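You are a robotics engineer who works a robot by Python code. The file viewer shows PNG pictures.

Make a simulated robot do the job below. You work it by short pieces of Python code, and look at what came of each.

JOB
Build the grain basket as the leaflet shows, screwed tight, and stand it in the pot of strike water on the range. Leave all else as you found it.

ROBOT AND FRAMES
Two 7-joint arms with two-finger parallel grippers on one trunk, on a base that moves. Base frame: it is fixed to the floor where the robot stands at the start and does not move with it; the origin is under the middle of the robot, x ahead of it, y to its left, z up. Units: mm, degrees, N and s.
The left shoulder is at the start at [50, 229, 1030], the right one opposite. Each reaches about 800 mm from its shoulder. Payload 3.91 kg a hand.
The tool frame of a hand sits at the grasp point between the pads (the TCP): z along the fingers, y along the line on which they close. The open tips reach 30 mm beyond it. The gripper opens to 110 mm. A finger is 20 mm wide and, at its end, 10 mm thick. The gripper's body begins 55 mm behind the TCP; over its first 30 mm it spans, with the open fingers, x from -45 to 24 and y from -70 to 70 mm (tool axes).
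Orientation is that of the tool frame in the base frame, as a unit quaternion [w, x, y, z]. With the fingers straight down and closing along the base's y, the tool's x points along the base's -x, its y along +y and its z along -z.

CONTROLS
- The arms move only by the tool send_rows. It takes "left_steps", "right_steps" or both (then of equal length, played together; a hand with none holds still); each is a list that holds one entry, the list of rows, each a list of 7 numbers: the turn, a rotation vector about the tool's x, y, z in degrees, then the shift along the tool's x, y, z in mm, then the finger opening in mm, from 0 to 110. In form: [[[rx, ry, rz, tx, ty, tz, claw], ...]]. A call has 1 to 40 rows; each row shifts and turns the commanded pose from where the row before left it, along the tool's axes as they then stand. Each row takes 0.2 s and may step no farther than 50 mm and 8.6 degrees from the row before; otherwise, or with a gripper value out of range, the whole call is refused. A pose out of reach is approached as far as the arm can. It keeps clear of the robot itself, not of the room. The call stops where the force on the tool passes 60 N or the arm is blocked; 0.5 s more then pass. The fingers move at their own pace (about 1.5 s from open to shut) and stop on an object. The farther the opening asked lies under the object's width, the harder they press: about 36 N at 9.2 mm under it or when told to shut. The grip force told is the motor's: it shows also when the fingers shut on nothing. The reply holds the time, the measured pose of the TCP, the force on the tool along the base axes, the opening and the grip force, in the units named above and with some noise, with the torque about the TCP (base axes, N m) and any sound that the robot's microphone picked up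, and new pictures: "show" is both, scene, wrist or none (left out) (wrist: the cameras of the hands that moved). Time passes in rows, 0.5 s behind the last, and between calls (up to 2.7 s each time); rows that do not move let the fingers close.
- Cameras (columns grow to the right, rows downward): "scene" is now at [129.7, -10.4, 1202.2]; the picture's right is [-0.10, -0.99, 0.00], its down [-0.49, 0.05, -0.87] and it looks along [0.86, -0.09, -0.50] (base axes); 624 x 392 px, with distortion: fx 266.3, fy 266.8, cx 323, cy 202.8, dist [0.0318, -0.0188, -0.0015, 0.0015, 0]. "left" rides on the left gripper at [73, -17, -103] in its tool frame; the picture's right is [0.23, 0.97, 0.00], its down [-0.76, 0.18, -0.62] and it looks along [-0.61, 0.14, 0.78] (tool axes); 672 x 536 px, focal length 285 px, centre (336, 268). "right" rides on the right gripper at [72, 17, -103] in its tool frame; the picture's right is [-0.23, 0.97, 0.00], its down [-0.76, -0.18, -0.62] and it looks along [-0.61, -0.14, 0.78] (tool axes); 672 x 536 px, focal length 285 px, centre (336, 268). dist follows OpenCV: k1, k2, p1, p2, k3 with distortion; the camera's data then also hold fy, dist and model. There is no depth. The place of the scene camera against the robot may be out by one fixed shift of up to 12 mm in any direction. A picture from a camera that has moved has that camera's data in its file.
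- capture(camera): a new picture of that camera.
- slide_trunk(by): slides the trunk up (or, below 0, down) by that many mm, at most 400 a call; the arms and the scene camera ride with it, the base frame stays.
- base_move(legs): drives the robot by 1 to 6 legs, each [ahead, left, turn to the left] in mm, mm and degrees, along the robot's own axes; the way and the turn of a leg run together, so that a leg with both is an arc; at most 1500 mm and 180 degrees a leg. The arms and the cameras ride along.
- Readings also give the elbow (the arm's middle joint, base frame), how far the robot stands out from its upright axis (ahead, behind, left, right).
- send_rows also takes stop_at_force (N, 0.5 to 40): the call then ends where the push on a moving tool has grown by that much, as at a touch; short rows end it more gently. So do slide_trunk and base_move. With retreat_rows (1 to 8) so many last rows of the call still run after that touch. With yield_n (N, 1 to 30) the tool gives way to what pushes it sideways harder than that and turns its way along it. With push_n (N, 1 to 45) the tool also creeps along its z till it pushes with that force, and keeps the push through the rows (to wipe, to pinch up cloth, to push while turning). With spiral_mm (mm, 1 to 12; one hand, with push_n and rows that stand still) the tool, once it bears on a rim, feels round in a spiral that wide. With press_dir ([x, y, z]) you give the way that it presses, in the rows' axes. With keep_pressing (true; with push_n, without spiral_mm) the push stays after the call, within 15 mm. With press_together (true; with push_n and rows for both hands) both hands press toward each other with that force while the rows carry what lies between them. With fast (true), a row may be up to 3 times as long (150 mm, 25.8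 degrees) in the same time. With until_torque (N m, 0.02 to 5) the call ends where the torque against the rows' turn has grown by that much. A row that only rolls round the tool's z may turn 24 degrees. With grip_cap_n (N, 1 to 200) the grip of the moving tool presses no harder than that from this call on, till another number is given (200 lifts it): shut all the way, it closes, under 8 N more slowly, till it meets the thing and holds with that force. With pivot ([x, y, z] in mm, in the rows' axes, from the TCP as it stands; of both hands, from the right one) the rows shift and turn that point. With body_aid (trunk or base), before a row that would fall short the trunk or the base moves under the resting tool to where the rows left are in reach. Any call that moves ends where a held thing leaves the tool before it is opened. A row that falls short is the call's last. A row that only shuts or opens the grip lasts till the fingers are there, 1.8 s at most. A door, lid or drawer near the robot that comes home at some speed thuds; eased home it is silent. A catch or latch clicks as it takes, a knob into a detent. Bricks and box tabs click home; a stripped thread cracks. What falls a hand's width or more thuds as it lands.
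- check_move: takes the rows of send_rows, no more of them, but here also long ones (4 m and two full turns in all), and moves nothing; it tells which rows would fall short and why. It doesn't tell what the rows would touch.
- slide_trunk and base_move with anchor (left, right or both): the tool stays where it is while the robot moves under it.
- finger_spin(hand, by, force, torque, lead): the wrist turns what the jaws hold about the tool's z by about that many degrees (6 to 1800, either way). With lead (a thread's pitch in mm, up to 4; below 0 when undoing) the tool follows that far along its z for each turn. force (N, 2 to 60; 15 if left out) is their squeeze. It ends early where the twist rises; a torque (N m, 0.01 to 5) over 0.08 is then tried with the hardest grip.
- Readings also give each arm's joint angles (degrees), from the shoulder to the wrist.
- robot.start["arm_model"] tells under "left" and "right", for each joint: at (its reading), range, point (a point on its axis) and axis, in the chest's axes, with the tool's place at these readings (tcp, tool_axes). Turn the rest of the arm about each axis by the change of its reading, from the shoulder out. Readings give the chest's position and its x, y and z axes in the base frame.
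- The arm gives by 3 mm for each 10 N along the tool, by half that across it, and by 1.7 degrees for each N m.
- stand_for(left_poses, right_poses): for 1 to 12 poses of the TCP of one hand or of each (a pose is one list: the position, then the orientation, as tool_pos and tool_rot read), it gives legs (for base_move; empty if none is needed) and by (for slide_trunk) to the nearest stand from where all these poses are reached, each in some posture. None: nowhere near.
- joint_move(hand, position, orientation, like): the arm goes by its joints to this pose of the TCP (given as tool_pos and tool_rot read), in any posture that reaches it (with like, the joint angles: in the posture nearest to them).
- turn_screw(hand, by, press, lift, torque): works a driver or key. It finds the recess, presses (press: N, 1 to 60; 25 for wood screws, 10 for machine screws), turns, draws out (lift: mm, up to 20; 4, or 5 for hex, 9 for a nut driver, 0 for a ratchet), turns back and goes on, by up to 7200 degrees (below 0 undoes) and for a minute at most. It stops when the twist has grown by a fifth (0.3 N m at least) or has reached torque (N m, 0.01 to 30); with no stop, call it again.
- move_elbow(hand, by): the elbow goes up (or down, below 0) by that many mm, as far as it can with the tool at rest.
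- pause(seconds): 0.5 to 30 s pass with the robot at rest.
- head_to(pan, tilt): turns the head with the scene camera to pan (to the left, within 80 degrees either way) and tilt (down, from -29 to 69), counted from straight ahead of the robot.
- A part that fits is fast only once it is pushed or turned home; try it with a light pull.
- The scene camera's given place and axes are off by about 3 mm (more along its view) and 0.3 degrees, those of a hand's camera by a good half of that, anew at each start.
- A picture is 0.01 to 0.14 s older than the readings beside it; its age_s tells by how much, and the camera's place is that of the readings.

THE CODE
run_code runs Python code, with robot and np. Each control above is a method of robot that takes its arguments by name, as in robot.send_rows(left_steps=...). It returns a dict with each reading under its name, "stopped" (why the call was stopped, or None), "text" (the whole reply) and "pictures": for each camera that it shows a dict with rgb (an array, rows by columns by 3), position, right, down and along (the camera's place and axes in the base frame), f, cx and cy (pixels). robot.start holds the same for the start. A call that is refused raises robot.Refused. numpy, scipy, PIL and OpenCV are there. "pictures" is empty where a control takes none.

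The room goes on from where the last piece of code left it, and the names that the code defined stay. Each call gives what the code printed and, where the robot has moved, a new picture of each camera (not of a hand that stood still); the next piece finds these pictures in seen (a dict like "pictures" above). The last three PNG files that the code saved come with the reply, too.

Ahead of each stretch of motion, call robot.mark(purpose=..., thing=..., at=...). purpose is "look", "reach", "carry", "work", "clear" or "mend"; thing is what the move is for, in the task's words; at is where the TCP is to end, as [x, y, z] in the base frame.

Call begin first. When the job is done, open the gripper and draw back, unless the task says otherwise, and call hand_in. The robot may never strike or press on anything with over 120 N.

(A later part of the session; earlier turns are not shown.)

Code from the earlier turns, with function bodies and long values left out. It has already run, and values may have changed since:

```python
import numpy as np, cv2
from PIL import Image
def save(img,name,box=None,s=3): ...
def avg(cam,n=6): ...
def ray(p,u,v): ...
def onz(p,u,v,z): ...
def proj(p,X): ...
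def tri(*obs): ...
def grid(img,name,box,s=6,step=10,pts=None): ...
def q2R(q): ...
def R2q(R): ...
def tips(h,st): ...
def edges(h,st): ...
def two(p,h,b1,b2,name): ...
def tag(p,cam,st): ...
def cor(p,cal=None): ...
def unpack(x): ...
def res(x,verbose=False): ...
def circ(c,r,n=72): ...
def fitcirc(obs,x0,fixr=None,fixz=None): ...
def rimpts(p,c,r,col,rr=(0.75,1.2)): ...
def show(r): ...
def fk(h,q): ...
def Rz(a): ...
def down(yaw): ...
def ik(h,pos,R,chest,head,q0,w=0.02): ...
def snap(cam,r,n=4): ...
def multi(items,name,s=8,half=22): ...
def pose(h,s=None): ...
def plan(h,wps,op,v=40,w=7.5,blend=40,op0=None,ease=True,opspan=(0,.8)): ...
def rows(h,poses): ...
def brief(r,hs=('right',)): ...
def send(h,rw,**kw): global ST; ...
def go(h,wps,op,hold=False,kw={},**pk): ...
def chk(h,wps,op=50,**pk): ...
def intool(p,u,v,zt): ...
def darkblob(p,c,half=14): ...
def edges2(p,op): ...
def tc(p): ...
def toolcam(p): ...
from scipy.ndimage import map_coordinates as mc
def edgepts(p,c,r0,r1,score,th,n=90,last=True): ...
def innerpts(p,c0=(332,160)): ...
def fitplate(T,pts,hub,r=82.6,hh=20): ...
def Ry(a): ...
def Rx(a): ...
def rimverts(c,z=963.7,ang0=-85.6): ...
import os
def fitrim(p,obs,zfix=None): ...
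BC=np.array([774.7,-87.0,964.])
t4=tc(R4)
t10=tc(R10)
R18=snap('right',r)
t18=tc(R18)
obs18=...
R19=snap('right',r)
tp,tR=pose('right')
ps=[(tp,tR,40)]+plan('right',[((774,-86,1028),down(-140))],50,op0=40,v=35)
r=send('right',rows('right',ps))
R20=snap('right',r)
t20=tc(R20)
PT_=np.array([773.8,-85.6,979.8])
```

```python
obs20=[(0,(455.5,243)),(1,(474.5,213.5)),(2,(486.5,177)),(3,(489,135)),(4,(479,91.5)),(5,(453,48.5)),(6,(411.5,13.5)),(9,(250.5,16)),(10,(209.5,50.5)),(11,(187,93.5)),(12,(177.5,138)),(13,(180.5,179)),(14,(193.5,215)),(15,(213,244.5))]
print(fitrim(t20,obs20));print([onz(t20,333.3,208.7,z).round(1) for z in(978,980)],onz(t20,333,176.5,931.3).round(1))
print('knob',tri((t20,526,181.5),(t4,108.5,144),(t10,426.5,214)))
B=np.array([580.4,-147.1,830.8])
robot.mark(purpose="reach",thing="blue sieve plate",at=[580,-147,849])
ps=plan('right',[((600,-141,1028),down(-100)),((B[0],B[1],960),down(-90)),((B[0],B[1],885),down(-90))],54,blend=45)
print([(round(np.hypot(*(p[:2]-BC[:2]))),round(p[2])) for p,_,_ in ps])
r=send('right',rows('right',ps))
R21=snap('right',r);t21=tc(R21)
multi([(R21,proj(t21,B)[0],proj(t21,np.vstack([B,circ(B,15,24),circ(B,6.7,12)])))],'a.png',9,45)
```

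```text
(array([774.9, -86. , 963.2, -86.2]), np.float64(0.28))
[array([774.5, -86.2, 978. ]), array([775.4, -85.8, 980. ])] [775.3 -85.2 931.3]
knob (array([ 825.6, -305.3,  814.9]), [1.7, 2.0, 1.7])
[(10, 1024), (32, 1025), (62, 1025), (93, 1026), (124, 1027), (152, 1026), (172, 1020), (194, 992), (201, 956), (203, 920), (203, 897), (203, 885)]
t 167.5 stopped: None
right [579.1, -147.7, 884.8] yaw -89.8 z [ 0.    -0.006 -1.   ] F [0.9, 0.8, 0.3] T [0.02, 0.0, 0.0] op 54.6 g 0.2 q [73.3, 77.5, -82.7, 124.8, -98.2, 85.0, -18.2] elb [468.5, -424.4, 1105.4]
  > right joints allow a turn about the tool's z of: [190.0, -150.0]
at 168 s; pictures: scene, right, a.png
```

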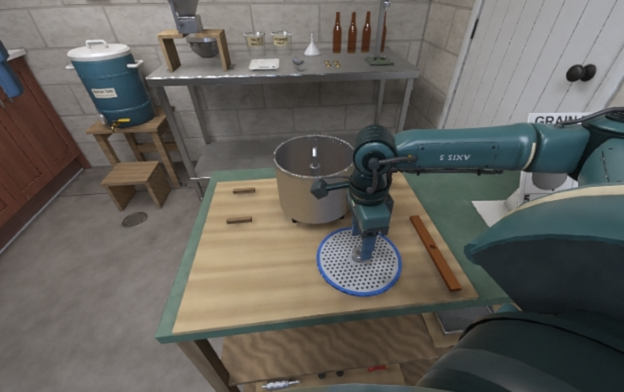

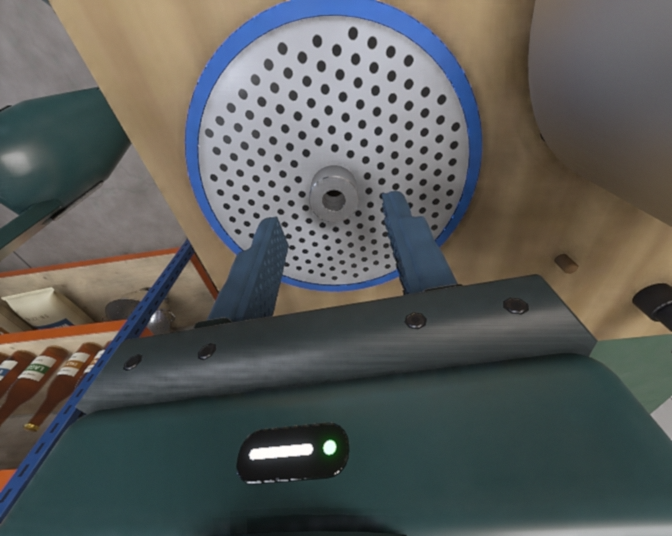

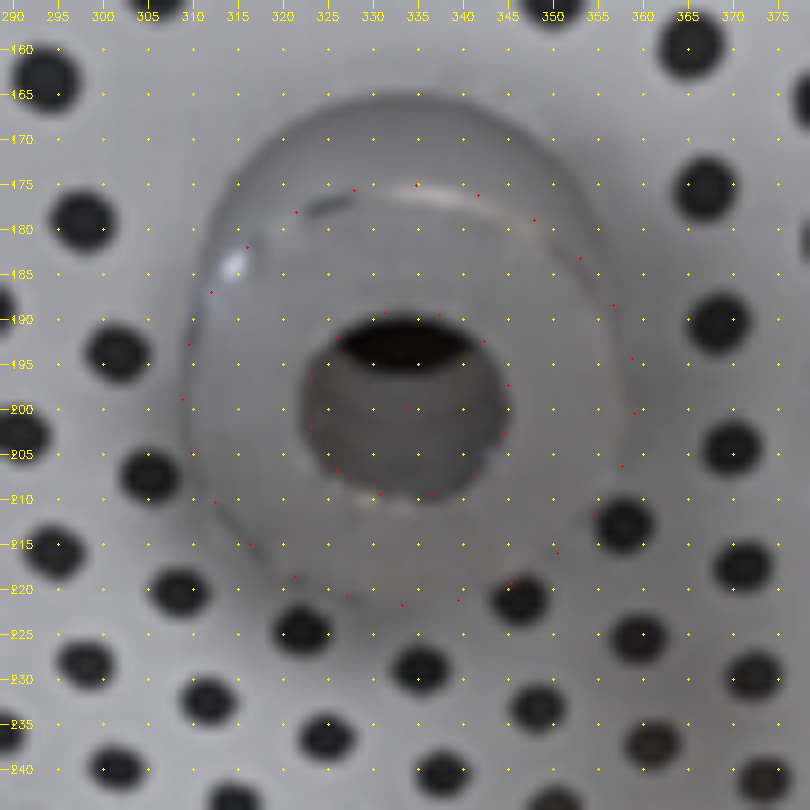

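```python
BC=np.array([774.9,-85.8,963.5]);PT_=np.array([775.0,-85.8,979.3])
B=onz(t21,333.5,200,830.8);print(B)
ps=plan('right',[((B[0],B[1],850.5),down(-90))],42,v=16)
ps+= [(ps[-1][0],ps[-1][1],0)]
r=send('right',rows('right',ps))
R22=snap('right',r);T22=toolcam(R22)
zg=r['right_tool_pos'][2]
def innerb(p,c0=(332,160)):
    im=p['rgb'].astype(float);sc=(im[...,2]-im[...,0])/(im.sum(2)+1)*3;g=im.mean(2);out=[]
    for t in np.linspace(0,2*np.pi,120,endpoint=False):
        if np.sin(t)>0.72:continue
        rs=np.arange(125,215,.25);u=c0[0]+rs*np.cos(t);v=c0[1]+rs*np.sin(t);ok=(v>1)
        s=mc(sc,[v[ok],u[ok]],order=1);k=np.where(s>.5)[0]
        if len(k)>8 and k[0]>20 and s[k[0]-16]<.2 and mc(g,[[v[k[0]-16]],[u[k[0]-16]]],order=1)[0]>70:out.append((u[k[0]],v[k[0]]))
    return out
pts=innerb(R22);print(len(pts))
for z in(32,33,34,35,36):print(z,fitcirc([(T22,pts)],[0,0,z,84],fixz=z))
grid(R22,'a.png',(280,170,390,280),8,5)
```

```text
[ 580.10419136 -147.26415727  830.8       ]
t 169.6 stopped: None
right [581.2, -148.6, 848.5] yaw -90.0 z [ 0.001  0.004 -1.   ] F [-0.1, -0.6, 0.4] T [-0.03, 0.01, -0.03] op 28.2 g 35.8 q [69.0, 76.5, -84.9, 122.8, -102.6, 79.6, -18.3] elb [466.9, -419.7, 1094.2]
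  > right joints allow a turn about the tool's z of: [190.0, -150.0]
91
32 (array([ 2. ,  0.3, 32.1, 81.7]), 0.09)
33 (array([ 1.4,  0.2, 33. , 82.3]), 0.09)
34 (array([ 0.9,  0. , 34. , 82.9]), 0.09)
35 (array([ 4.00e-01, -1.00e-01,  1.26e+02,  8.35e+01]), 0.09)
36 (array([-0.1, -0.2, 38.1, 84.1]), 0.09)
at 170 s; pictures: scene, right, a.png
```

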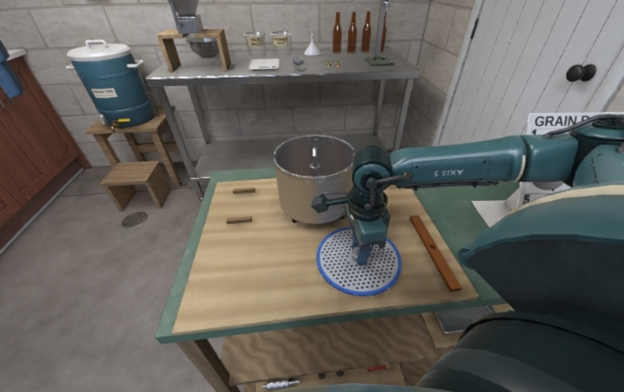

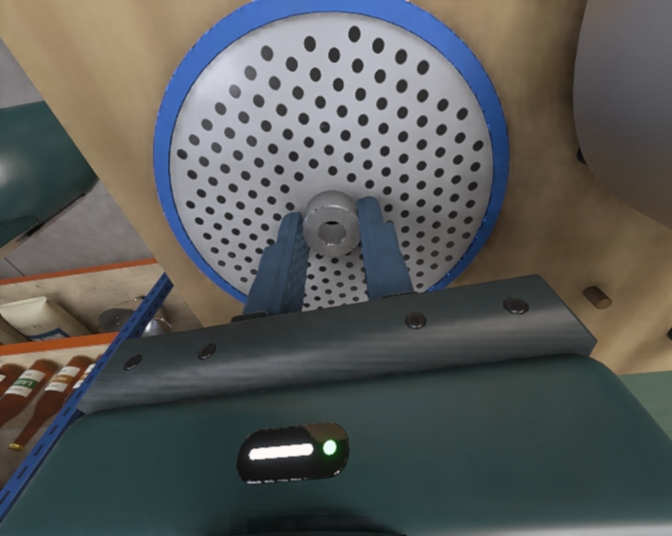

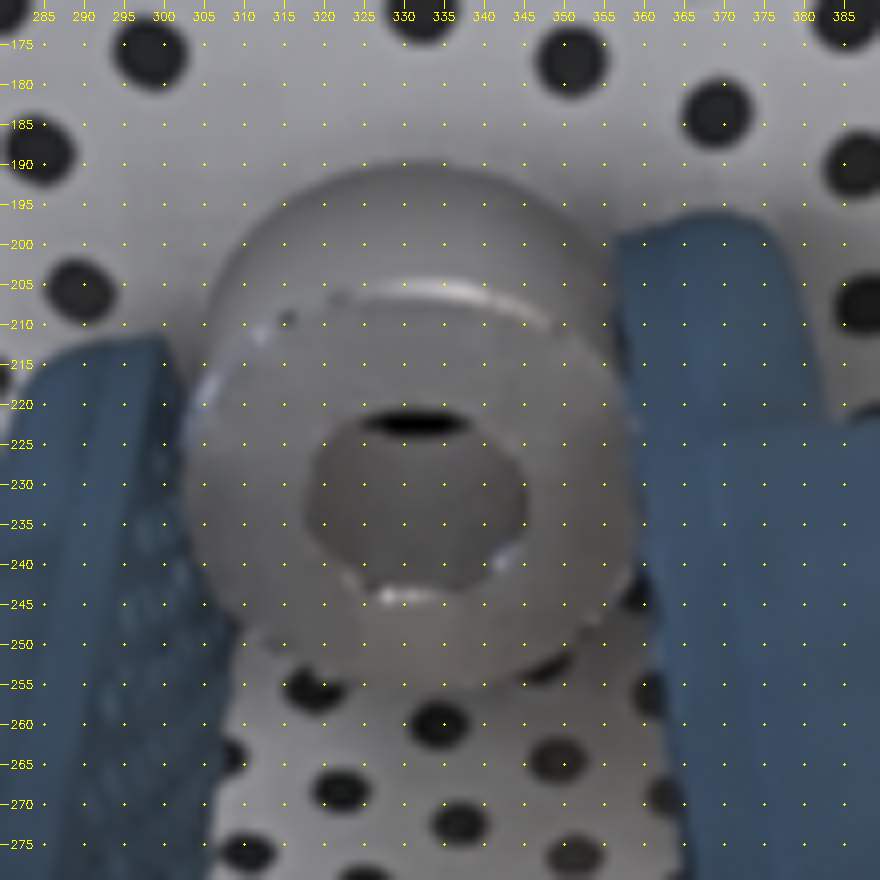

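```python
offb=np.array([1.15,0.1,36.5])
robot.mark(purpose="carry",thing="blue sieve plate",at=[775,-87,968])
R=down(-90);tgt=BC-R@offb
tp,tR=pose('right')
ps=plan('right',[((tp[0],tp[1],1062),R),((tgt[0],tgt[1],1062),R),((tgt[0],tgt[1],1023),R)],0,op0=0,blend=45);ps.append(ps[-1])
print([(round(np.hypot(*(p[:2]-BC[:2]))),round(p[2]-36.5)) for p,_,_ in ps])
r=send('right',rows('right',ps))
R23=snap('right',r);T23=toolcam(R23)
print(fitcirc([(T23,innerb(R23))],[0,0,33.5,84],fixz=33.5))
tp,tR=pose('right');print('plate bottom centre',(tp+tR@offb).round(1),BC)
```

```text
[(204, 826), (204, 853), (204, 892), (204, 931), (204, 970), (197, 1008), (165, 1025), (126, 1026), (87, 1026), (48, 1026), (10, 1020), (1, 999), (1, 986), (1, 986)]
t 172.6 stopped: None
right [774.9, -86.6, 1024.3] yaw -89.8 z [-0.003  0.003 -1.   ] F [0.4, -0.4, -1.6] T [-0.03, 0.02, 0.04] op 27.9 g 36.4 q [94.9, 46.8, -81.6, 69.1, -90.9, 102.3, -43.1] elb [560.3, -287.3, 1149.9]
  > right joints allow a turn about the tool's z of: [210.0, -120.0]
(array([ 1. ,  0.2, 36.3, 82.7]), 0.06)
plate bottom centre [774.9 -85.3 987.8] [774.9 -85.8 963.5]
at 173 s; pictures: scene, right
```

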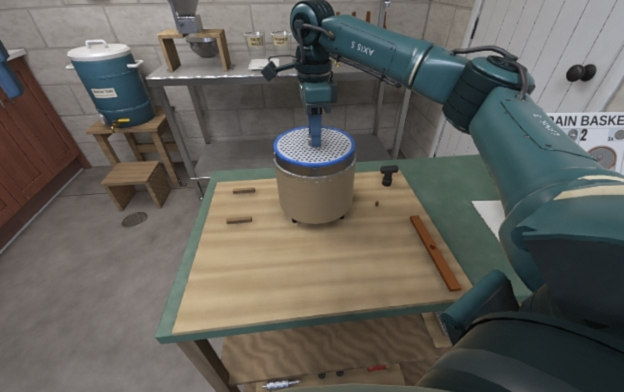

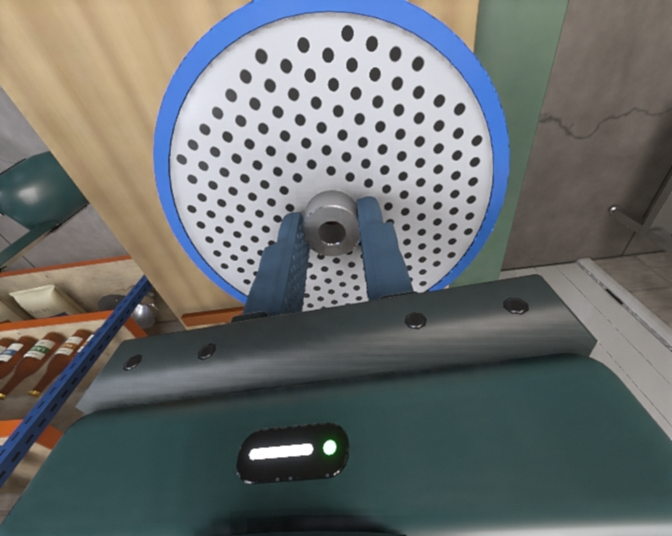

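```python
tp,tR=pose('right')
ps=[(tp+[0,-min(.4,dz*.1),-dz],tR,0) for dz in(3,7,11,15,18,20)]
r=send('right',rows('right',ps),stop_at_force=4)
R24=snap('right',r);T24=toolcam(R24);t24=tc(R24)
tp,tR=pose('right');print('plate bottom centre',(tp+tR@offb).round(1),BC)
grid(R24,'a.png',(290,190,375,270),10,5,proj(t24,circ(PT_,4.5,16)))
```

```text
t 174.2 stopped: None
right [775.9, -87.0, 1004.8] yaw -89.8 z [-0.003  0.003 -1.   ] F [0.2, 0.4, -2.6] T [0.03, 0.02, 0.01] op 27.9 g 36.2 q [92.8, 47.5, -81.9, 70.3, -91.4, 100.1, -42.8] elb [560.3, -291.0, 1141.9]
  > right joints allow a turn about the tool's z of: [210.0, -130.0]
plate bottom centre [775.9 -85.7 968.3] [774.9 -85.8 963.5]
at 174 s; pictures: scene, right, a.png
```

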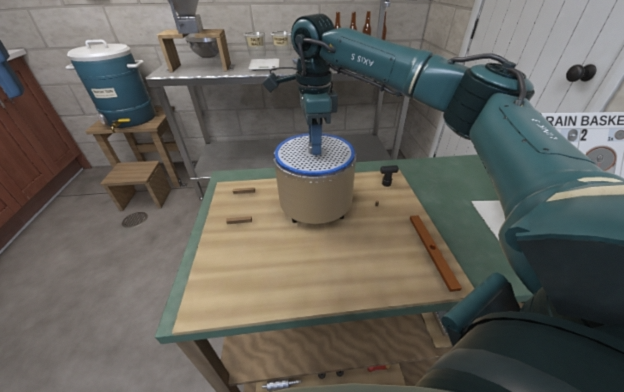

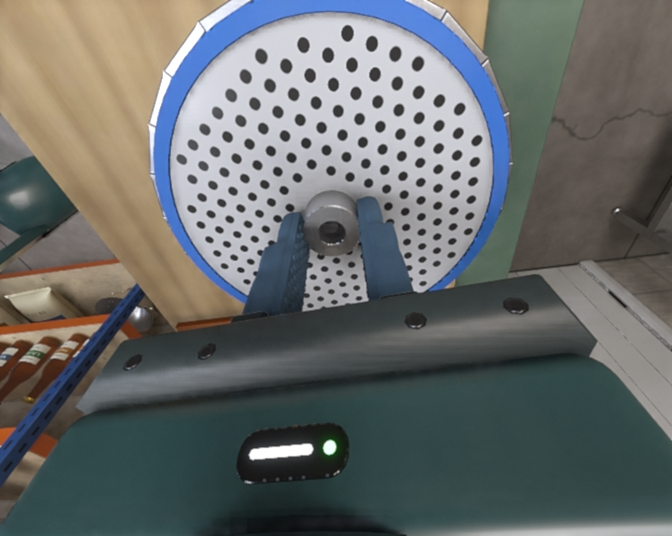

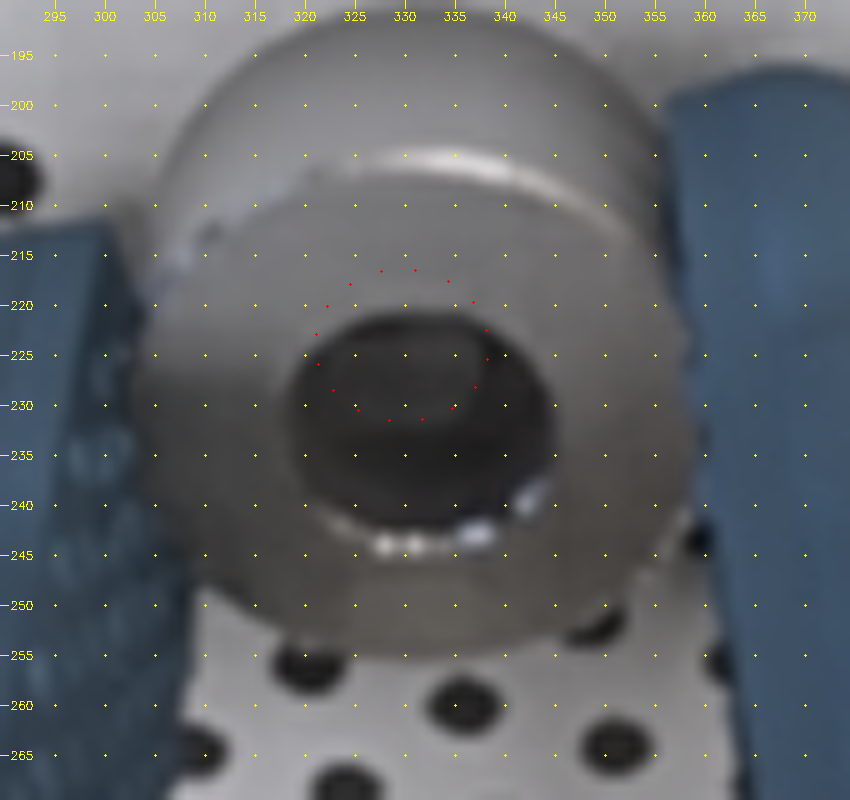

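```python
tp,tR=pose('right')
ps=[(tp+[dx,0,-dz],tR,0) for dx,dz in((-1.1,.5),(-1.1,2),(-1.1,4),(-1.1,6),(-1.1,9),(-1.1,12),(-1.1,15),(-1.1,19),(-1.1,23),(-1.1,27),(-1.1,31),(-1.1,34),(-1.1,36),(-1.1,38),(-1.1,40),(-1.1,42),(-1.1,44))]
r=send('right',rows('right',ps),stop_at_force=7)
R25=snap('right',r);T25=toolcam(R25);t25=tc(R25)
tp,tR=pose('right');print('plate bottom centre',(tp+tR@offb).round(1),BC)
print(fitplate(T25,innerb(R25),(331.7,232.3),r=82.7,hh=15.8))
grid(R25,'a.png',(280,190,385,310),8,5,proj(t25,np.vstack([circ(PT_,4.5,16)])))
```

```text
t 177.6 stopped: stopped in row 15 (right hand): the force on the tool changed by as much as was asked; the commanded pose now lies on the row's line, as far along as the tool got
right [773.6, -86.8, 970.2] yaw -89.8 z [ 0.001  0.004 -1.   ] F [0.7, -0.3, 1.1] T [-0.06, 0.04, 0.01] op 27.9 g 35.9 q [89.3, 48.5, -82.5, 72.2, -92.5, 96.3, -42.0] elb [561.3, -295.9, 1128.1]
  > right joints allow a turn about the tool's z of: [210.0, -130.0]
  > stopped in row 15 (right hand): the force on the tool changed by as much as was asked; the commanded pose now lies on the row's line, as far along as the tool got
plate bottom centre [773.7 -85.5 933.7] [774.9 -85.8 963.5]
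(array([ 1. ,  0.2, 33.5, -0.1,  0.3]), np.float64(0.09), 88)
at 178 s; pictures: scene, right, a.png
```

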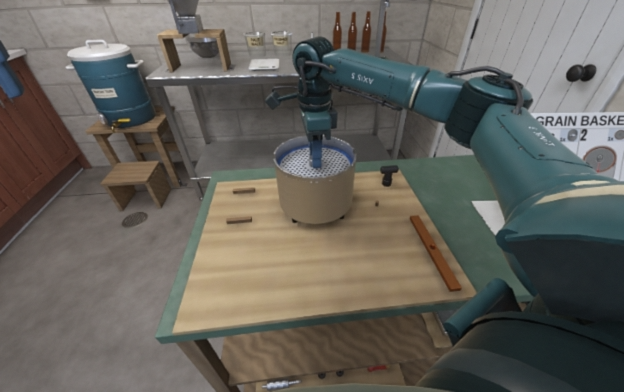

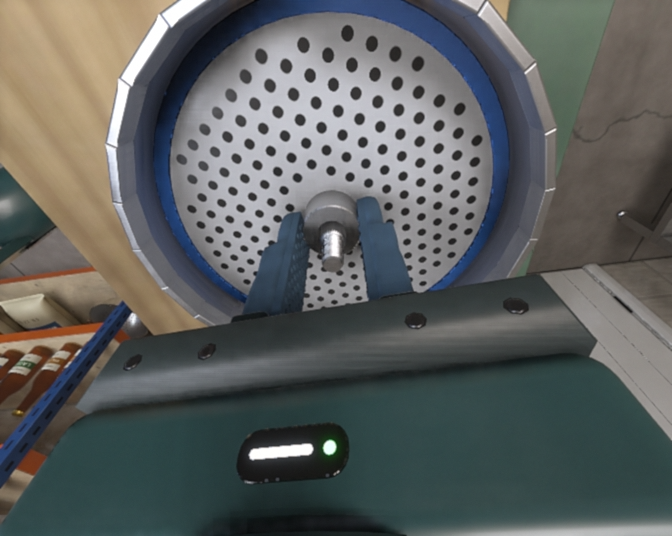

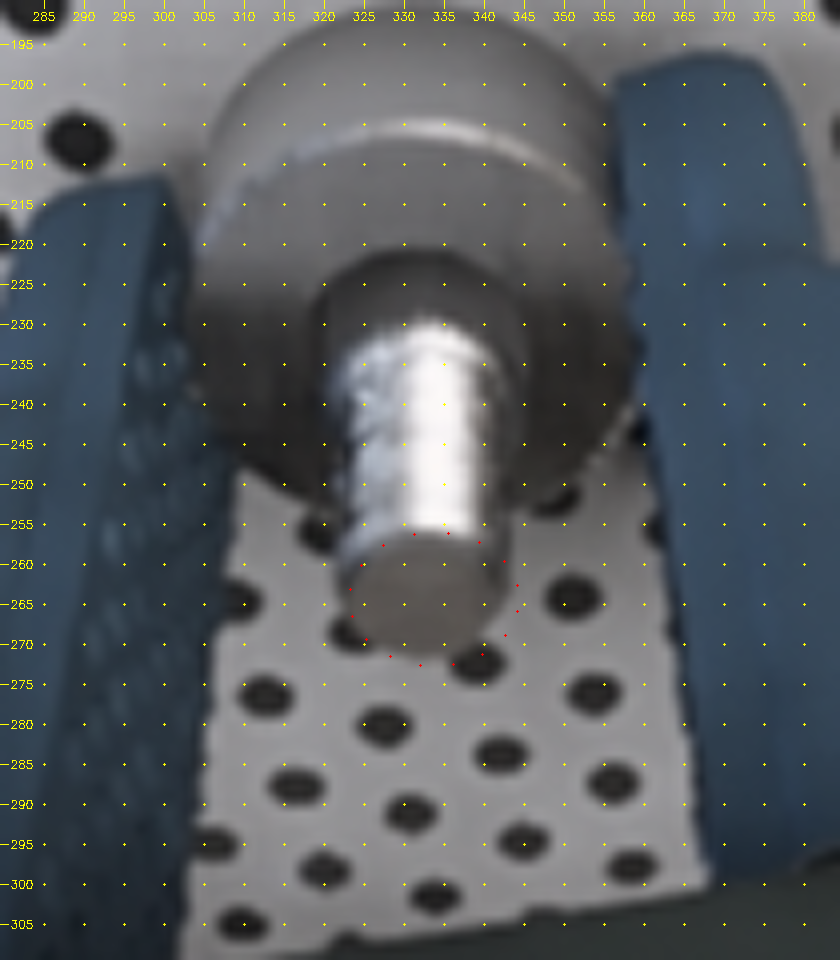

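```python
robot.mark(purpose="work",thing="blue sieve plate",at=[774,-87,969])
r=send('right',[[0,0,0,0,0,1.3,0]]*6,stop_at_force=12)
R26=snap('right',r);t26=tc(R26)
grid(R26,'a.png',(280,190,385,310),8,5,proj(t26,np.vstack([circ(PT_,4.5,16)])))
```

```text
t 179.3 stopped: stopped in row 6 (right hand): the force on the tool changed by as much as was asked; the commanded pose now lies on the row's line, as far along as the tool got
right [773.6, -86.7, 970.2] yaw -89.8 z [ 0.001  0.004 -1.   ] F [0.7, -0.8, 0.3] T [-0.02, 0.02, -0.01] op 27.9 g 35.8 q [89.3, 48.5, -82.5, 72.2, -92.5, 96.3, -42.0] elb [561.0, -296.8, 1125.4]
  > right joints allow a turn about the tool's z of: [210.0, -130.0]
  > stopped in row 6 (right hand): the force on the tool changed by as much as was asked; the commanded pose now lies on the row's line, as far along as the tool got
at 179 s; pictures: scene, a.png
```

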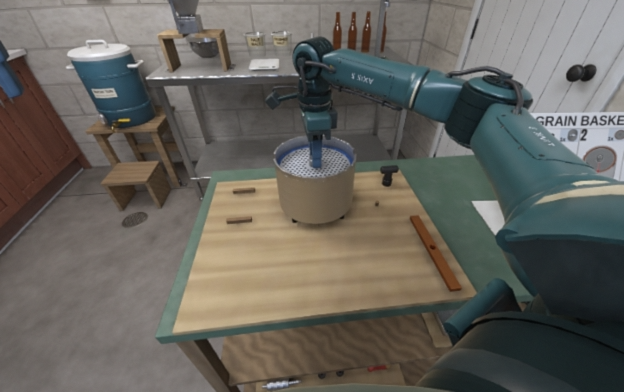

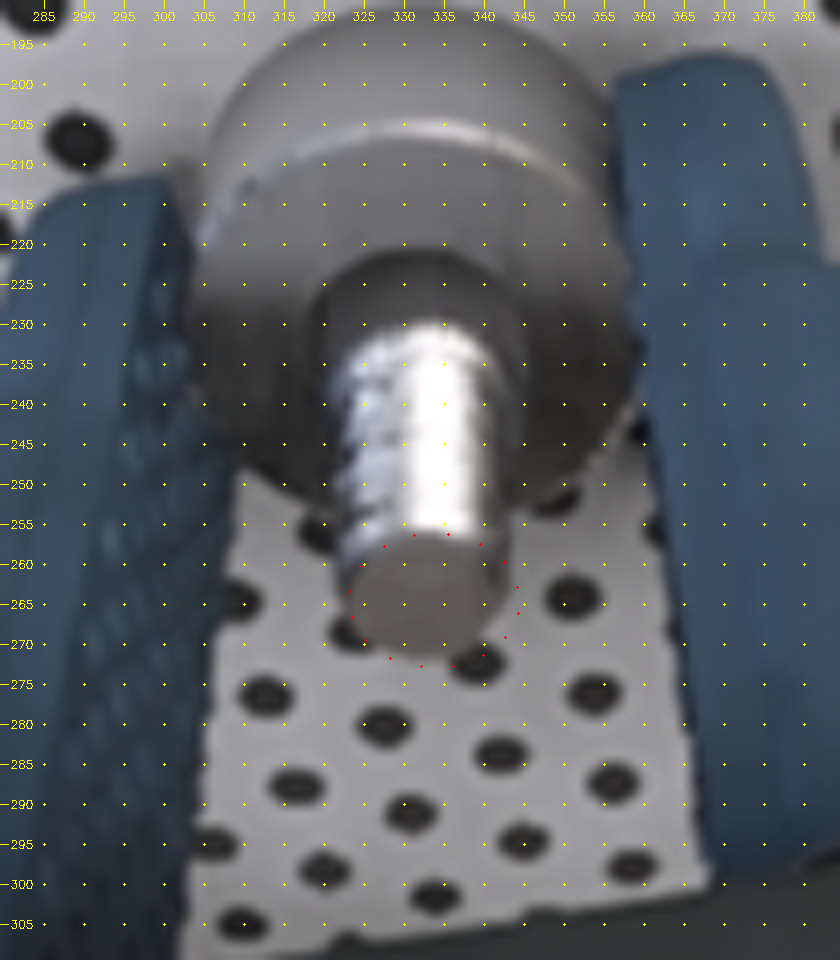

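```python
e1=[onz(t10,u,v,819.8) for u,v in((72,229),(262,228))];e2=[onz(t10,u,v,819.8) for u,v in((83,246.5),(258,246.2))]
for e in(e1,e2):print(np.round(e,1),np.degrees(np.arctan2(*(e[1]-e[0])[[1,0]])))
Hh=np.array([574.4,-313.7,819.8])
robot.mark(purpose="clear",thing="blue sieve plate",at=[774,-87,1028])
tp,tR=pose('right')
r=send('right',rows('right',[(tp,tR,40)]))
robot.mark(purpose="reach",thing="cross bar",at=[574,-314,844])
tp,tR=pose('right')
ps=plan('right',[((tp[0],tp[1],1035),down(-88)),((620,-262,1020),down(-25)),((Hh[0],Hh[1],940),down(-4)),((Hh[0],Hh[1],880),down(-4))],46,op0=40,blend=35)
print([(round(np.hypot(*(p[:2]-BC[:2]))),round(p[2]-30)) for p,_,_ in ps])
rw=rows('right',ps);print(robot.check_move(right_steps=[rw])['text'])
r=send('right',rw)
R27=snap('right',r);t27=tc(R27)
def barpts(c,ang,L=104,w=11):
    u=np.array([np.cos(np.radians(ang)),np.sin(np.radians(ang)),0]);n=np.array([-u[1],u[0],0])
    return np.array([c+u*s+n*t for s in np.linspace(-L,L,27) for t in(-w,w)]+list(circ(c,6,12)))
grid(R27,'a.png',(230,0,440,330),4,10,proj(t27,barpts(Hh,-4)))
```

```text
[[ 473.4 -297.9  819.8]
 [ 663.1 -308.3  819.8]] -3.125345341714169
[[ 471.5 -319.   819.8]
 [ 654.1 -329.8  819.8]] -3.3817976127383114
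t 179.9 stopped: None
right [773.6, -85.5, 969.6] yaw -89.8 z [ 0.001  0.004 -1.   ] F [0.0, -0.8, -0.5] T [-0.02, -0.02, -0.01] op 40.2 g 0.1 q [89.2, 48.3, -82.5, 72.1, -92.6, 96.2, -42.0] elb [563.1, -295.7, 1124.7]
  > left_mean force: [-0.26, 0.13, 0.3]
  > right_mean force: [0.16, 0.25, 0.27]
  > right joints allow a turn about the tool's z of: [210.0, -130.0]
[(1, 953), (2, 980), (19, 1001), (37, 1003), (64, 1001), (91, 999), (118, 998), (145, 996), (171, 994), (198, 992), (220, 989), (247, 974), (272, 946), (293, 920), (303, 887), (304, 862), (304, 850)]
every row is in reach
t 183.7 stopped: None
right [573.4, -314.7, 880.1] yaw -3.9 z [-0.002 -0.004 -1.   ] F [0.3, 0.6, -0.5] T [0.02, 0.04, 0.0] op 46.2 g 0.1 q [82.1, 105.1, -94.8, 121.1, -94.8, 78.5, -135.0] elb [336.1, -493.1, 1131.4]
  > right joints allow a turn about the tool's z of: [300.0, -30.0]
at 184 s; pictures: scene, right, a.png
```

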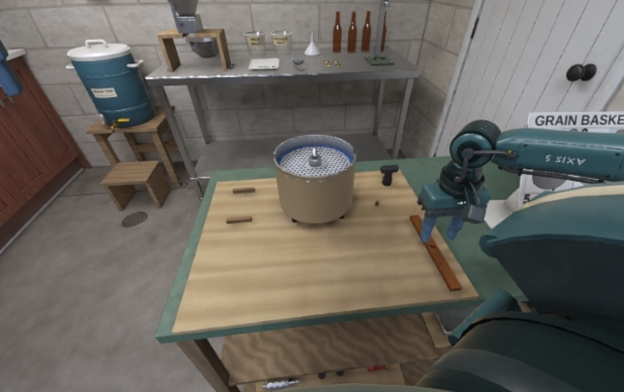

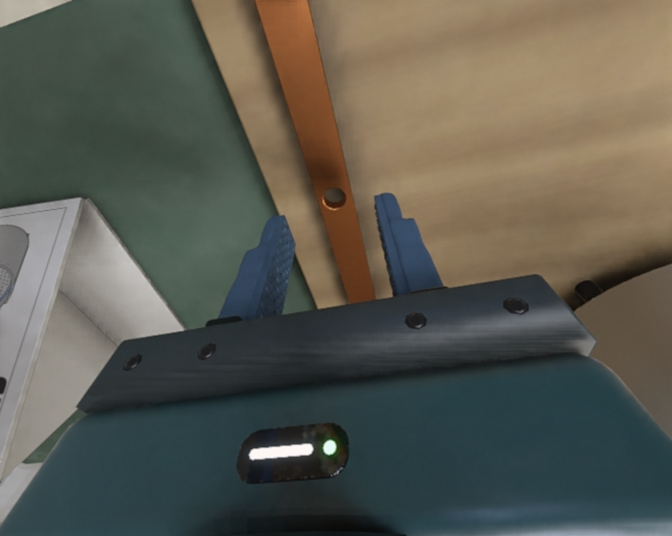

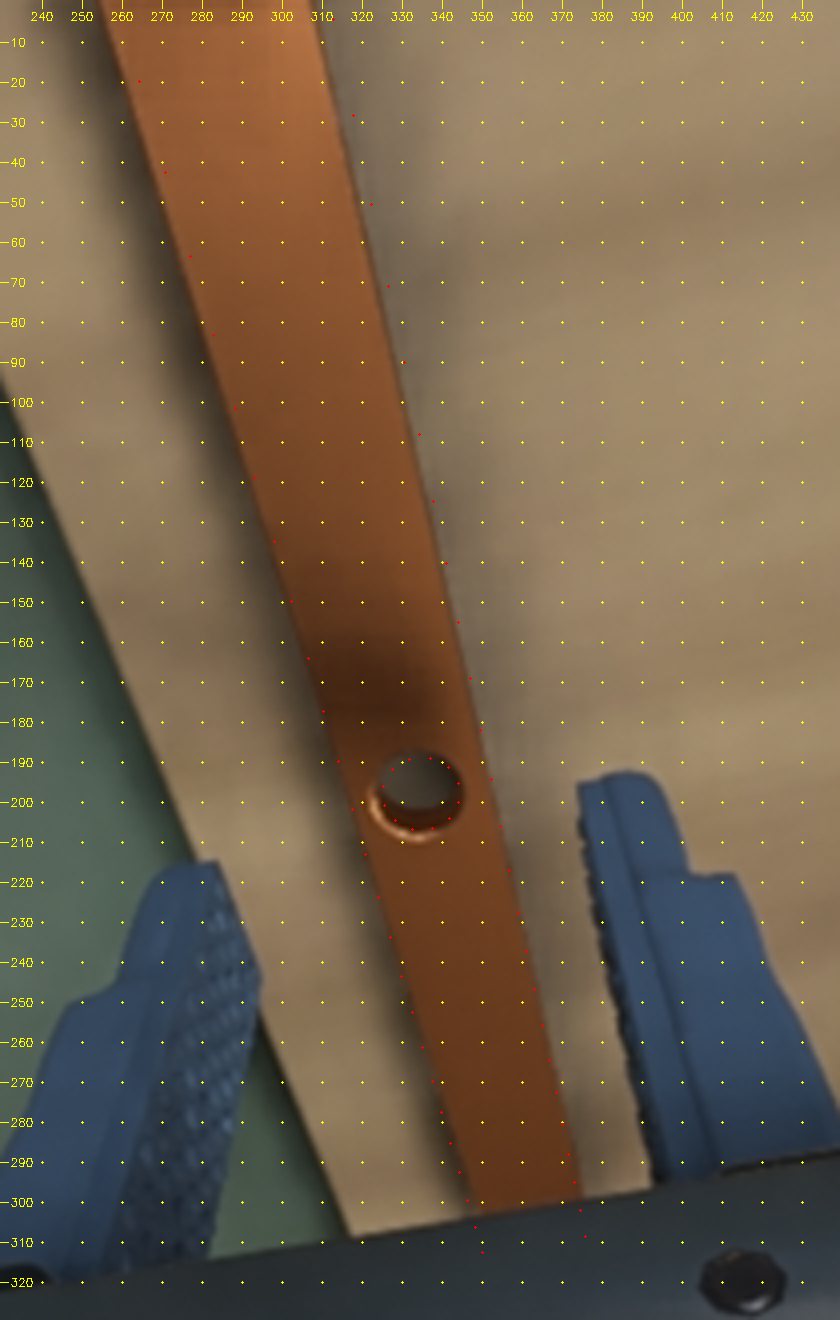

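```python
Hh=onz(t27,333.8,198.3,819.8);print(Hh)
ps=plan('right',[((Hh[0],Hh[1],858),down(-3.1))],38,v=14)
r=send('right',rows('right',ps))
ps=plan('right',[((Hh[0],Hh[1],844),down(-3.1))],34,v=4,ease=False)
r=send('right',rows('right',ps),stop_at_force=4)
```

```text
[ 574.41568116 -314.27852861  819.8       ]
t 184.7 stopped: None
right [574.5, -314.1, 859.9] yaw -3.4 z [-0.    -0.006 -1.   ] F [0.1, 0.4, -0.6] T [-0.03, 0.03, -0.03] op 38.1 g 0.1 q [80.0, 103.6, -97.1, 119.7, -96.6, 74.5, -135.1] elb [349.7, -489.8, 1132.6]
  > right joints allow a turn about the tool's z of: [300.0, -30.0]
t 185.8 stopped: None
right [574.6, -314.2, 842.9] yaw -3.0 z [ 0.     0.002 -1.   ] F [-0.6, -1.2, 0.4] T [0.04, 0.03, 0.0] op 34.6 g 0.0 q [78.4, 102.9, -99.0, 118.8, -97.6, 71.0, -135.3] elb [351.5, -487.8, 1130.2]
  > right joints allow a turn about the tool's z of: [300.0, -30.0]
at 186 s; pictures: scene, right
```

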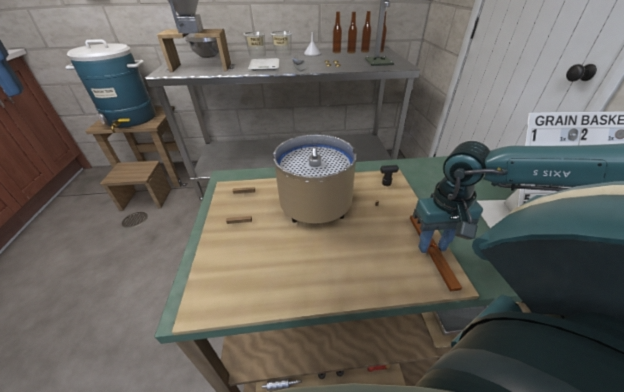

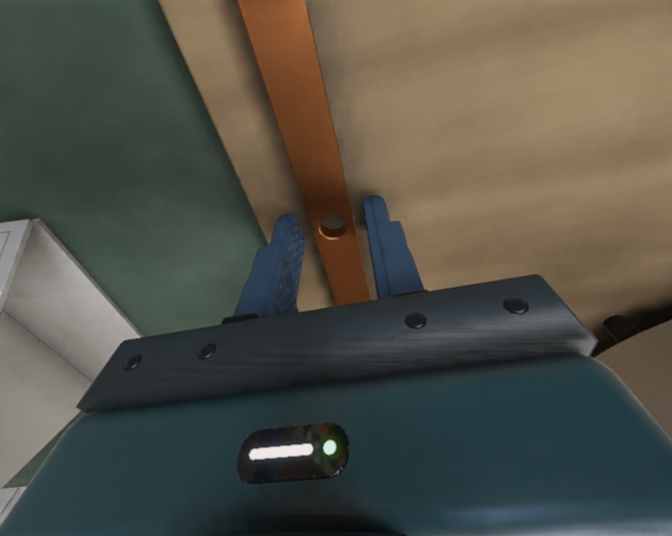

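```python
r=send('right',[[0,0,0,0,0,0,0]])
zb=r['right_tool_pos'][2]
R28=snap('right',r);T28=toolcam(R28)
robot.mark(purpose="carry",thing="cross bar",at=[774,-86,985])
tp,tR=pose('right');R=down(-93.7)
ps=plan('right',[((tp[0],tp[1],900),down(-10)),((610,-270,1050),down(-42)),((774.4,-85.7,1055),R),((774.4,-85.7,1018),R)],0,op0=0,blend=40);ps.append(ps[-1])
print([(round(np.hypot(*(p[:2]-BC[:2]))),round(p[2]-31)) for p,_,_ in ps])
r=send('right',rows('right',ps))
R29=snap('right',r);T29=toolcam(R29);t29=tc(R29)
grid(R29,'a.png',(150,0,520,320),3,10,proj(t29,rimverts(BC,963.5,-86.2)))
grid(R29,'b.png',(295,190,370,260),10,5,proj(t29,circ(PT_,4.5,12)))
```

```text
t 186.6 stopped: None
right [574.6, -314.1, 843.0] yaw -3.0 z [ 0.     0.004 -1.   ] F [-0.2, -0.3, 1.1] T [0.04, -0.06, 0.01] op 21.8 g 35.8 q [78.5, 102.9, -99.0, 118.8, -97.6, 71.0, -135.4] elb [351.5, -487.8, 1130.2]
  > left_mean force: [0.27, -0.2, -0.07]
  > right_mean force: [-0.29, 0.05, 0.37]
  > right joints allow a turn about the tool's z of: [300.0, -30.0]
[(304, 826), (303, 854), (296, 887), (285, 918), (272, 953), (259, 987), (236, 1013), (208, 1020), (173, 1021), (137, 1021), (102, 1022), (66, 1023), (32, 1023), (11, 1020), (1, 999), (1, 987), (1, 987)]
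t 190.2 stopped: None
right [775.2, -86.1, 1018.1] yaw -93.7 z [-0.001  0.001 -1.   ] F [0.1, 0.2, -1.8] T [0.01, 0.0, 0.0] op 21.8 g 36.1 q [92.6, 46.7, -78.9, 69.8, -92.9, 102.8, -38.8] elb [560.4, -286.1, 1143.9]
  > right joints allow a turn about the tool's z of: [210.0, -130.0]
at 190 s; pictures: scene, right, a.png, b.png
```

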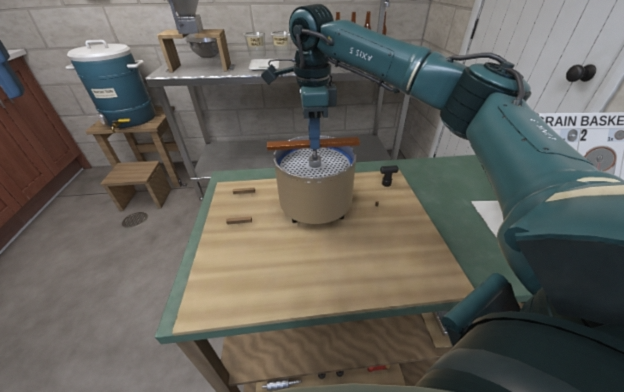

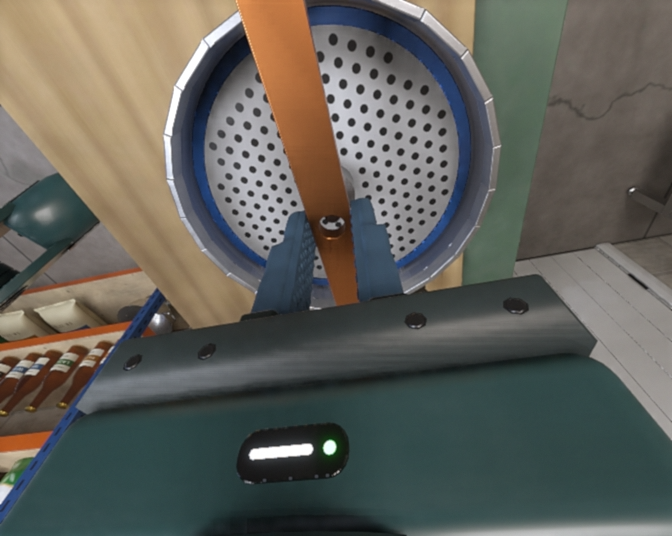

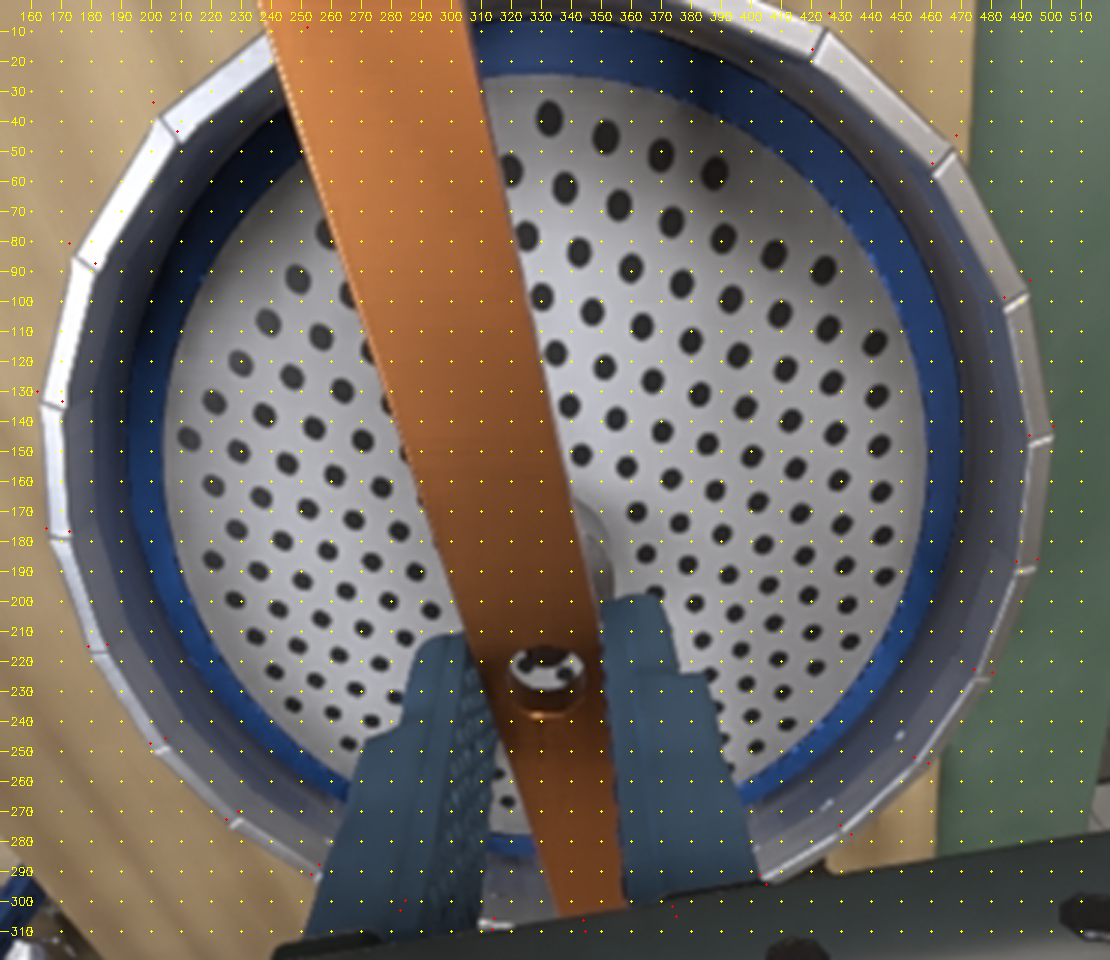

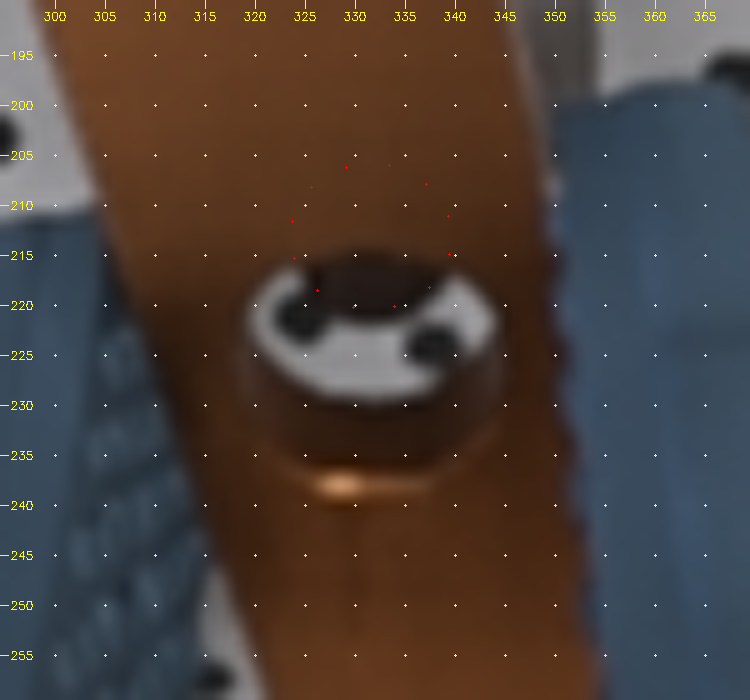

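```python
pr=proj(t29,rimverts(BC,963.5,-86.2)[:24])
def match(pts):return [(int(np.argmin(np.linalg.norm(pr-np.array(q),axis=1))),q) for q in pts]
obs=match([(209.5,46.5),(181.5,90),(171.5,136),(173.5,179.5),(186.5,217),(206,248),(420.5,19.5),(461,57.5),(484.5,102),(492.5,147.5),(488,190),(474,225.5)])
fr=fitrim(t29,obs);print(fr)
zt=zb-819.8
hb=onz(T29,331.7,226.3,zt);print('hole in tool',hb)
tp,tR=pose('right');print('hole world',tp+tR@hb)
def edgeline(p,T,pts,z):
    X=np.array([onz(T,u,v,z) for u,v in pts]);return X.round(1)
print(edgeline(R29,T29,[(237.5,5),(283,146),(336,303)],zt),edgeline(R29,T29,[(306,5),(335,140),(357,300)],zt))
```

```text
(array([774.8, -87.1, 964.2, -86.2]), np.float64(0.37))
hole in tool [ 0.96752866  0.22839626 23.2       ]
hole world [775.45908482 -85.11551602 994.90103574]
[[ 89.4 -10.2  23.2]
 [ 43.9 -10.7  23.2]
 [-54.1 -10.3  23.2]] [[ 84.2  11.7  23.2]
 [ 41.2  11.4  23.2]
 [-54.5   3.2  23.2]]
at 190 s; pictures: none, as the robot has not moved
```

```python
BC=np.array([774.8,-86.9,963.8]);PT_=np.array([774.9,-86.8,979.5])
tp,tR=pose('right')
ps=[(tp+[-.7*f,-1.6*f,-dz],tR,0) for f,dz in((.7,1),(1,3),(1,6),(1,10),(1,14),(1,17),(1,19))]
r=send('right',rows('right',ps),stop_at_force=4)
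R30=snap('right',r);T30=toolcam(R30);t30=tc(R30)
tp,tR=pose('right');print('hole world',tp+tR@hb)
grid(R30,'a.png',(295,190,370,260),10,5,proj(t30,circ(PT_,4.5,12)))
S9=snap('scene',r,6);save(S9,'b.png',(255,120,375,200),10)
```

```text
t 192.0 stopped: None
right [772.0, -88.0, 999.1] yaw -93.7 z [-0.001  0.001 -1.   ] F [-0.1, 0.2, -2.3] T [0.01, -0.04, 0.0] op 21.8 g 35.6 q [90.6, 47.8, -79.2, 71.4, -93.3, 100.8, -38.5] elb [558.2, -294.7, 1134.4]
  > right joints allow a turn about the tool's z of: [210.0, -130.0]
hole world [772.25908482 -87.01551602 975.90103574]
at 192 s; pictures: scene, right, a.png, b.png
```

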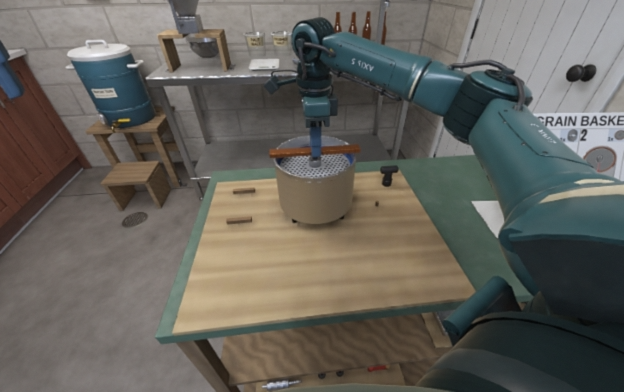

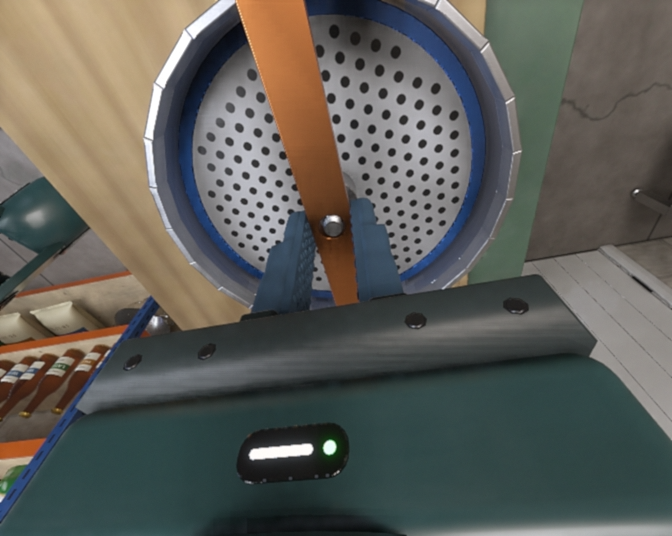

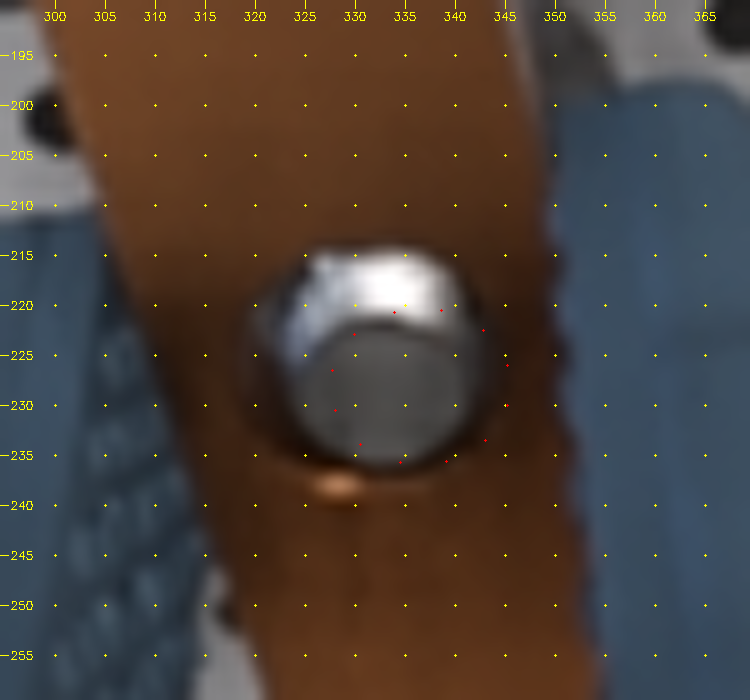

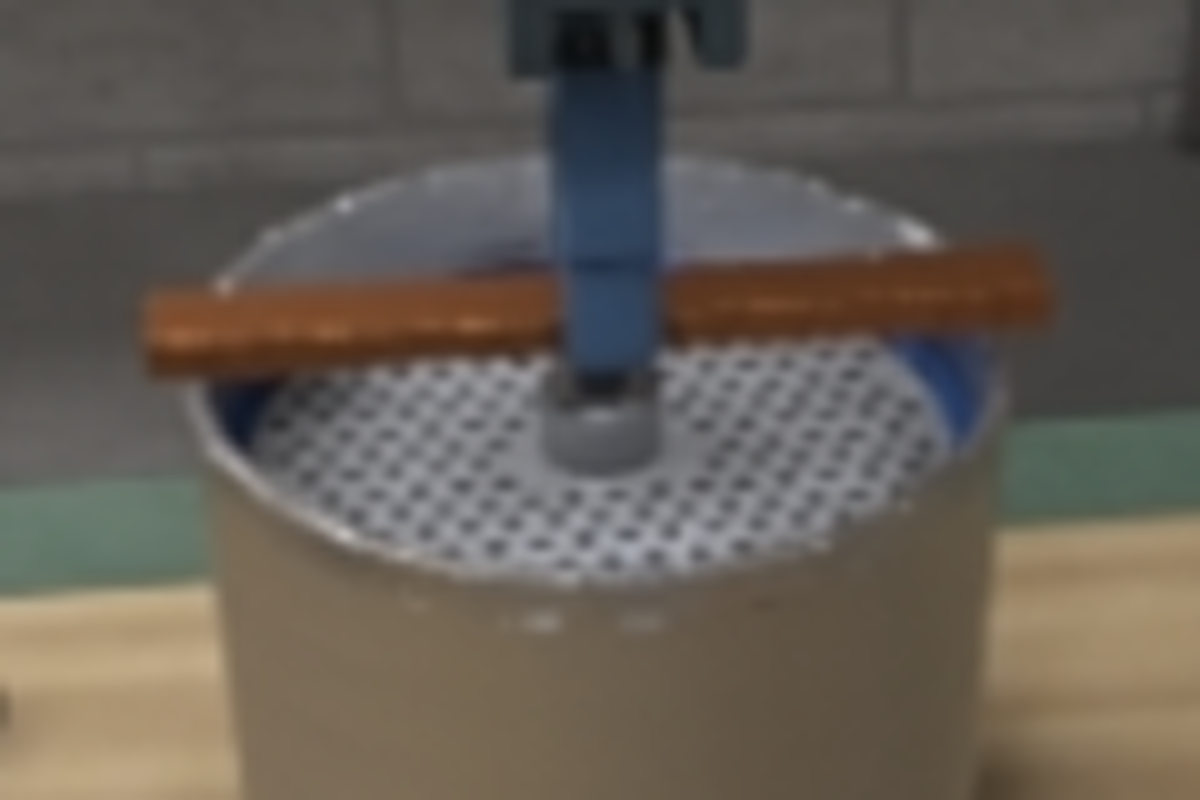

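```python
tp,tR=pose('right')
print('post tip in tool',onz(T30,332.7,229,tp[2]-979.5),'hole',hb)
ps=[(tp+[.5,0,-dz],tR,0) for dz in(1.5,3,5,7,9,11,13,15,16.5,18,19.5,21,22.5)]
r=send('right',rows('right',ps),stop_at_force=8)
R31=snap('right',r);T31=toolcam(R31);t31=tc(R31)
tp,tR=pose('right');print('bar top',tp+tR@hb)
S9=snap('scene',r,6);save(S9,'b.png',(255,120,375,200),10)
```

```text
post tip in tool [ 1.38766244  0.87932943 19.6       ] hole [ 0.96752866  0.22839626 23.2       ]
t 194.8 stopped: stopped in row 12 (right hand): the force on the tool changed by as much as was asked; the commanded pose now lies on the row's line, as far along as the tool got
right [774.4, -88.8, 986.2] yaw -93.7 z [ 0.     0.006 -1.   ] F [-0.1, -1.2, 0.1] T [0.2, 0.02, -0.02] op 21.8 g 36.0 q [89.2, 48.1, -79.3, 71.6, -93.6, 99.1, -38.6] elb [559.0, -294.6, 1127.1]
  > right joints allow a turn about the tool's z of: [210.0, -130.0]
  > stopped in row 12 (right hand): the force on the tool changed by as much as was asked; the commanded pose now lies on the row's line, as far along as the tool got
bar top [774.69506278 -87.71825798 963.00579709]
at 195 s; pictures: scene, right, b.png
```

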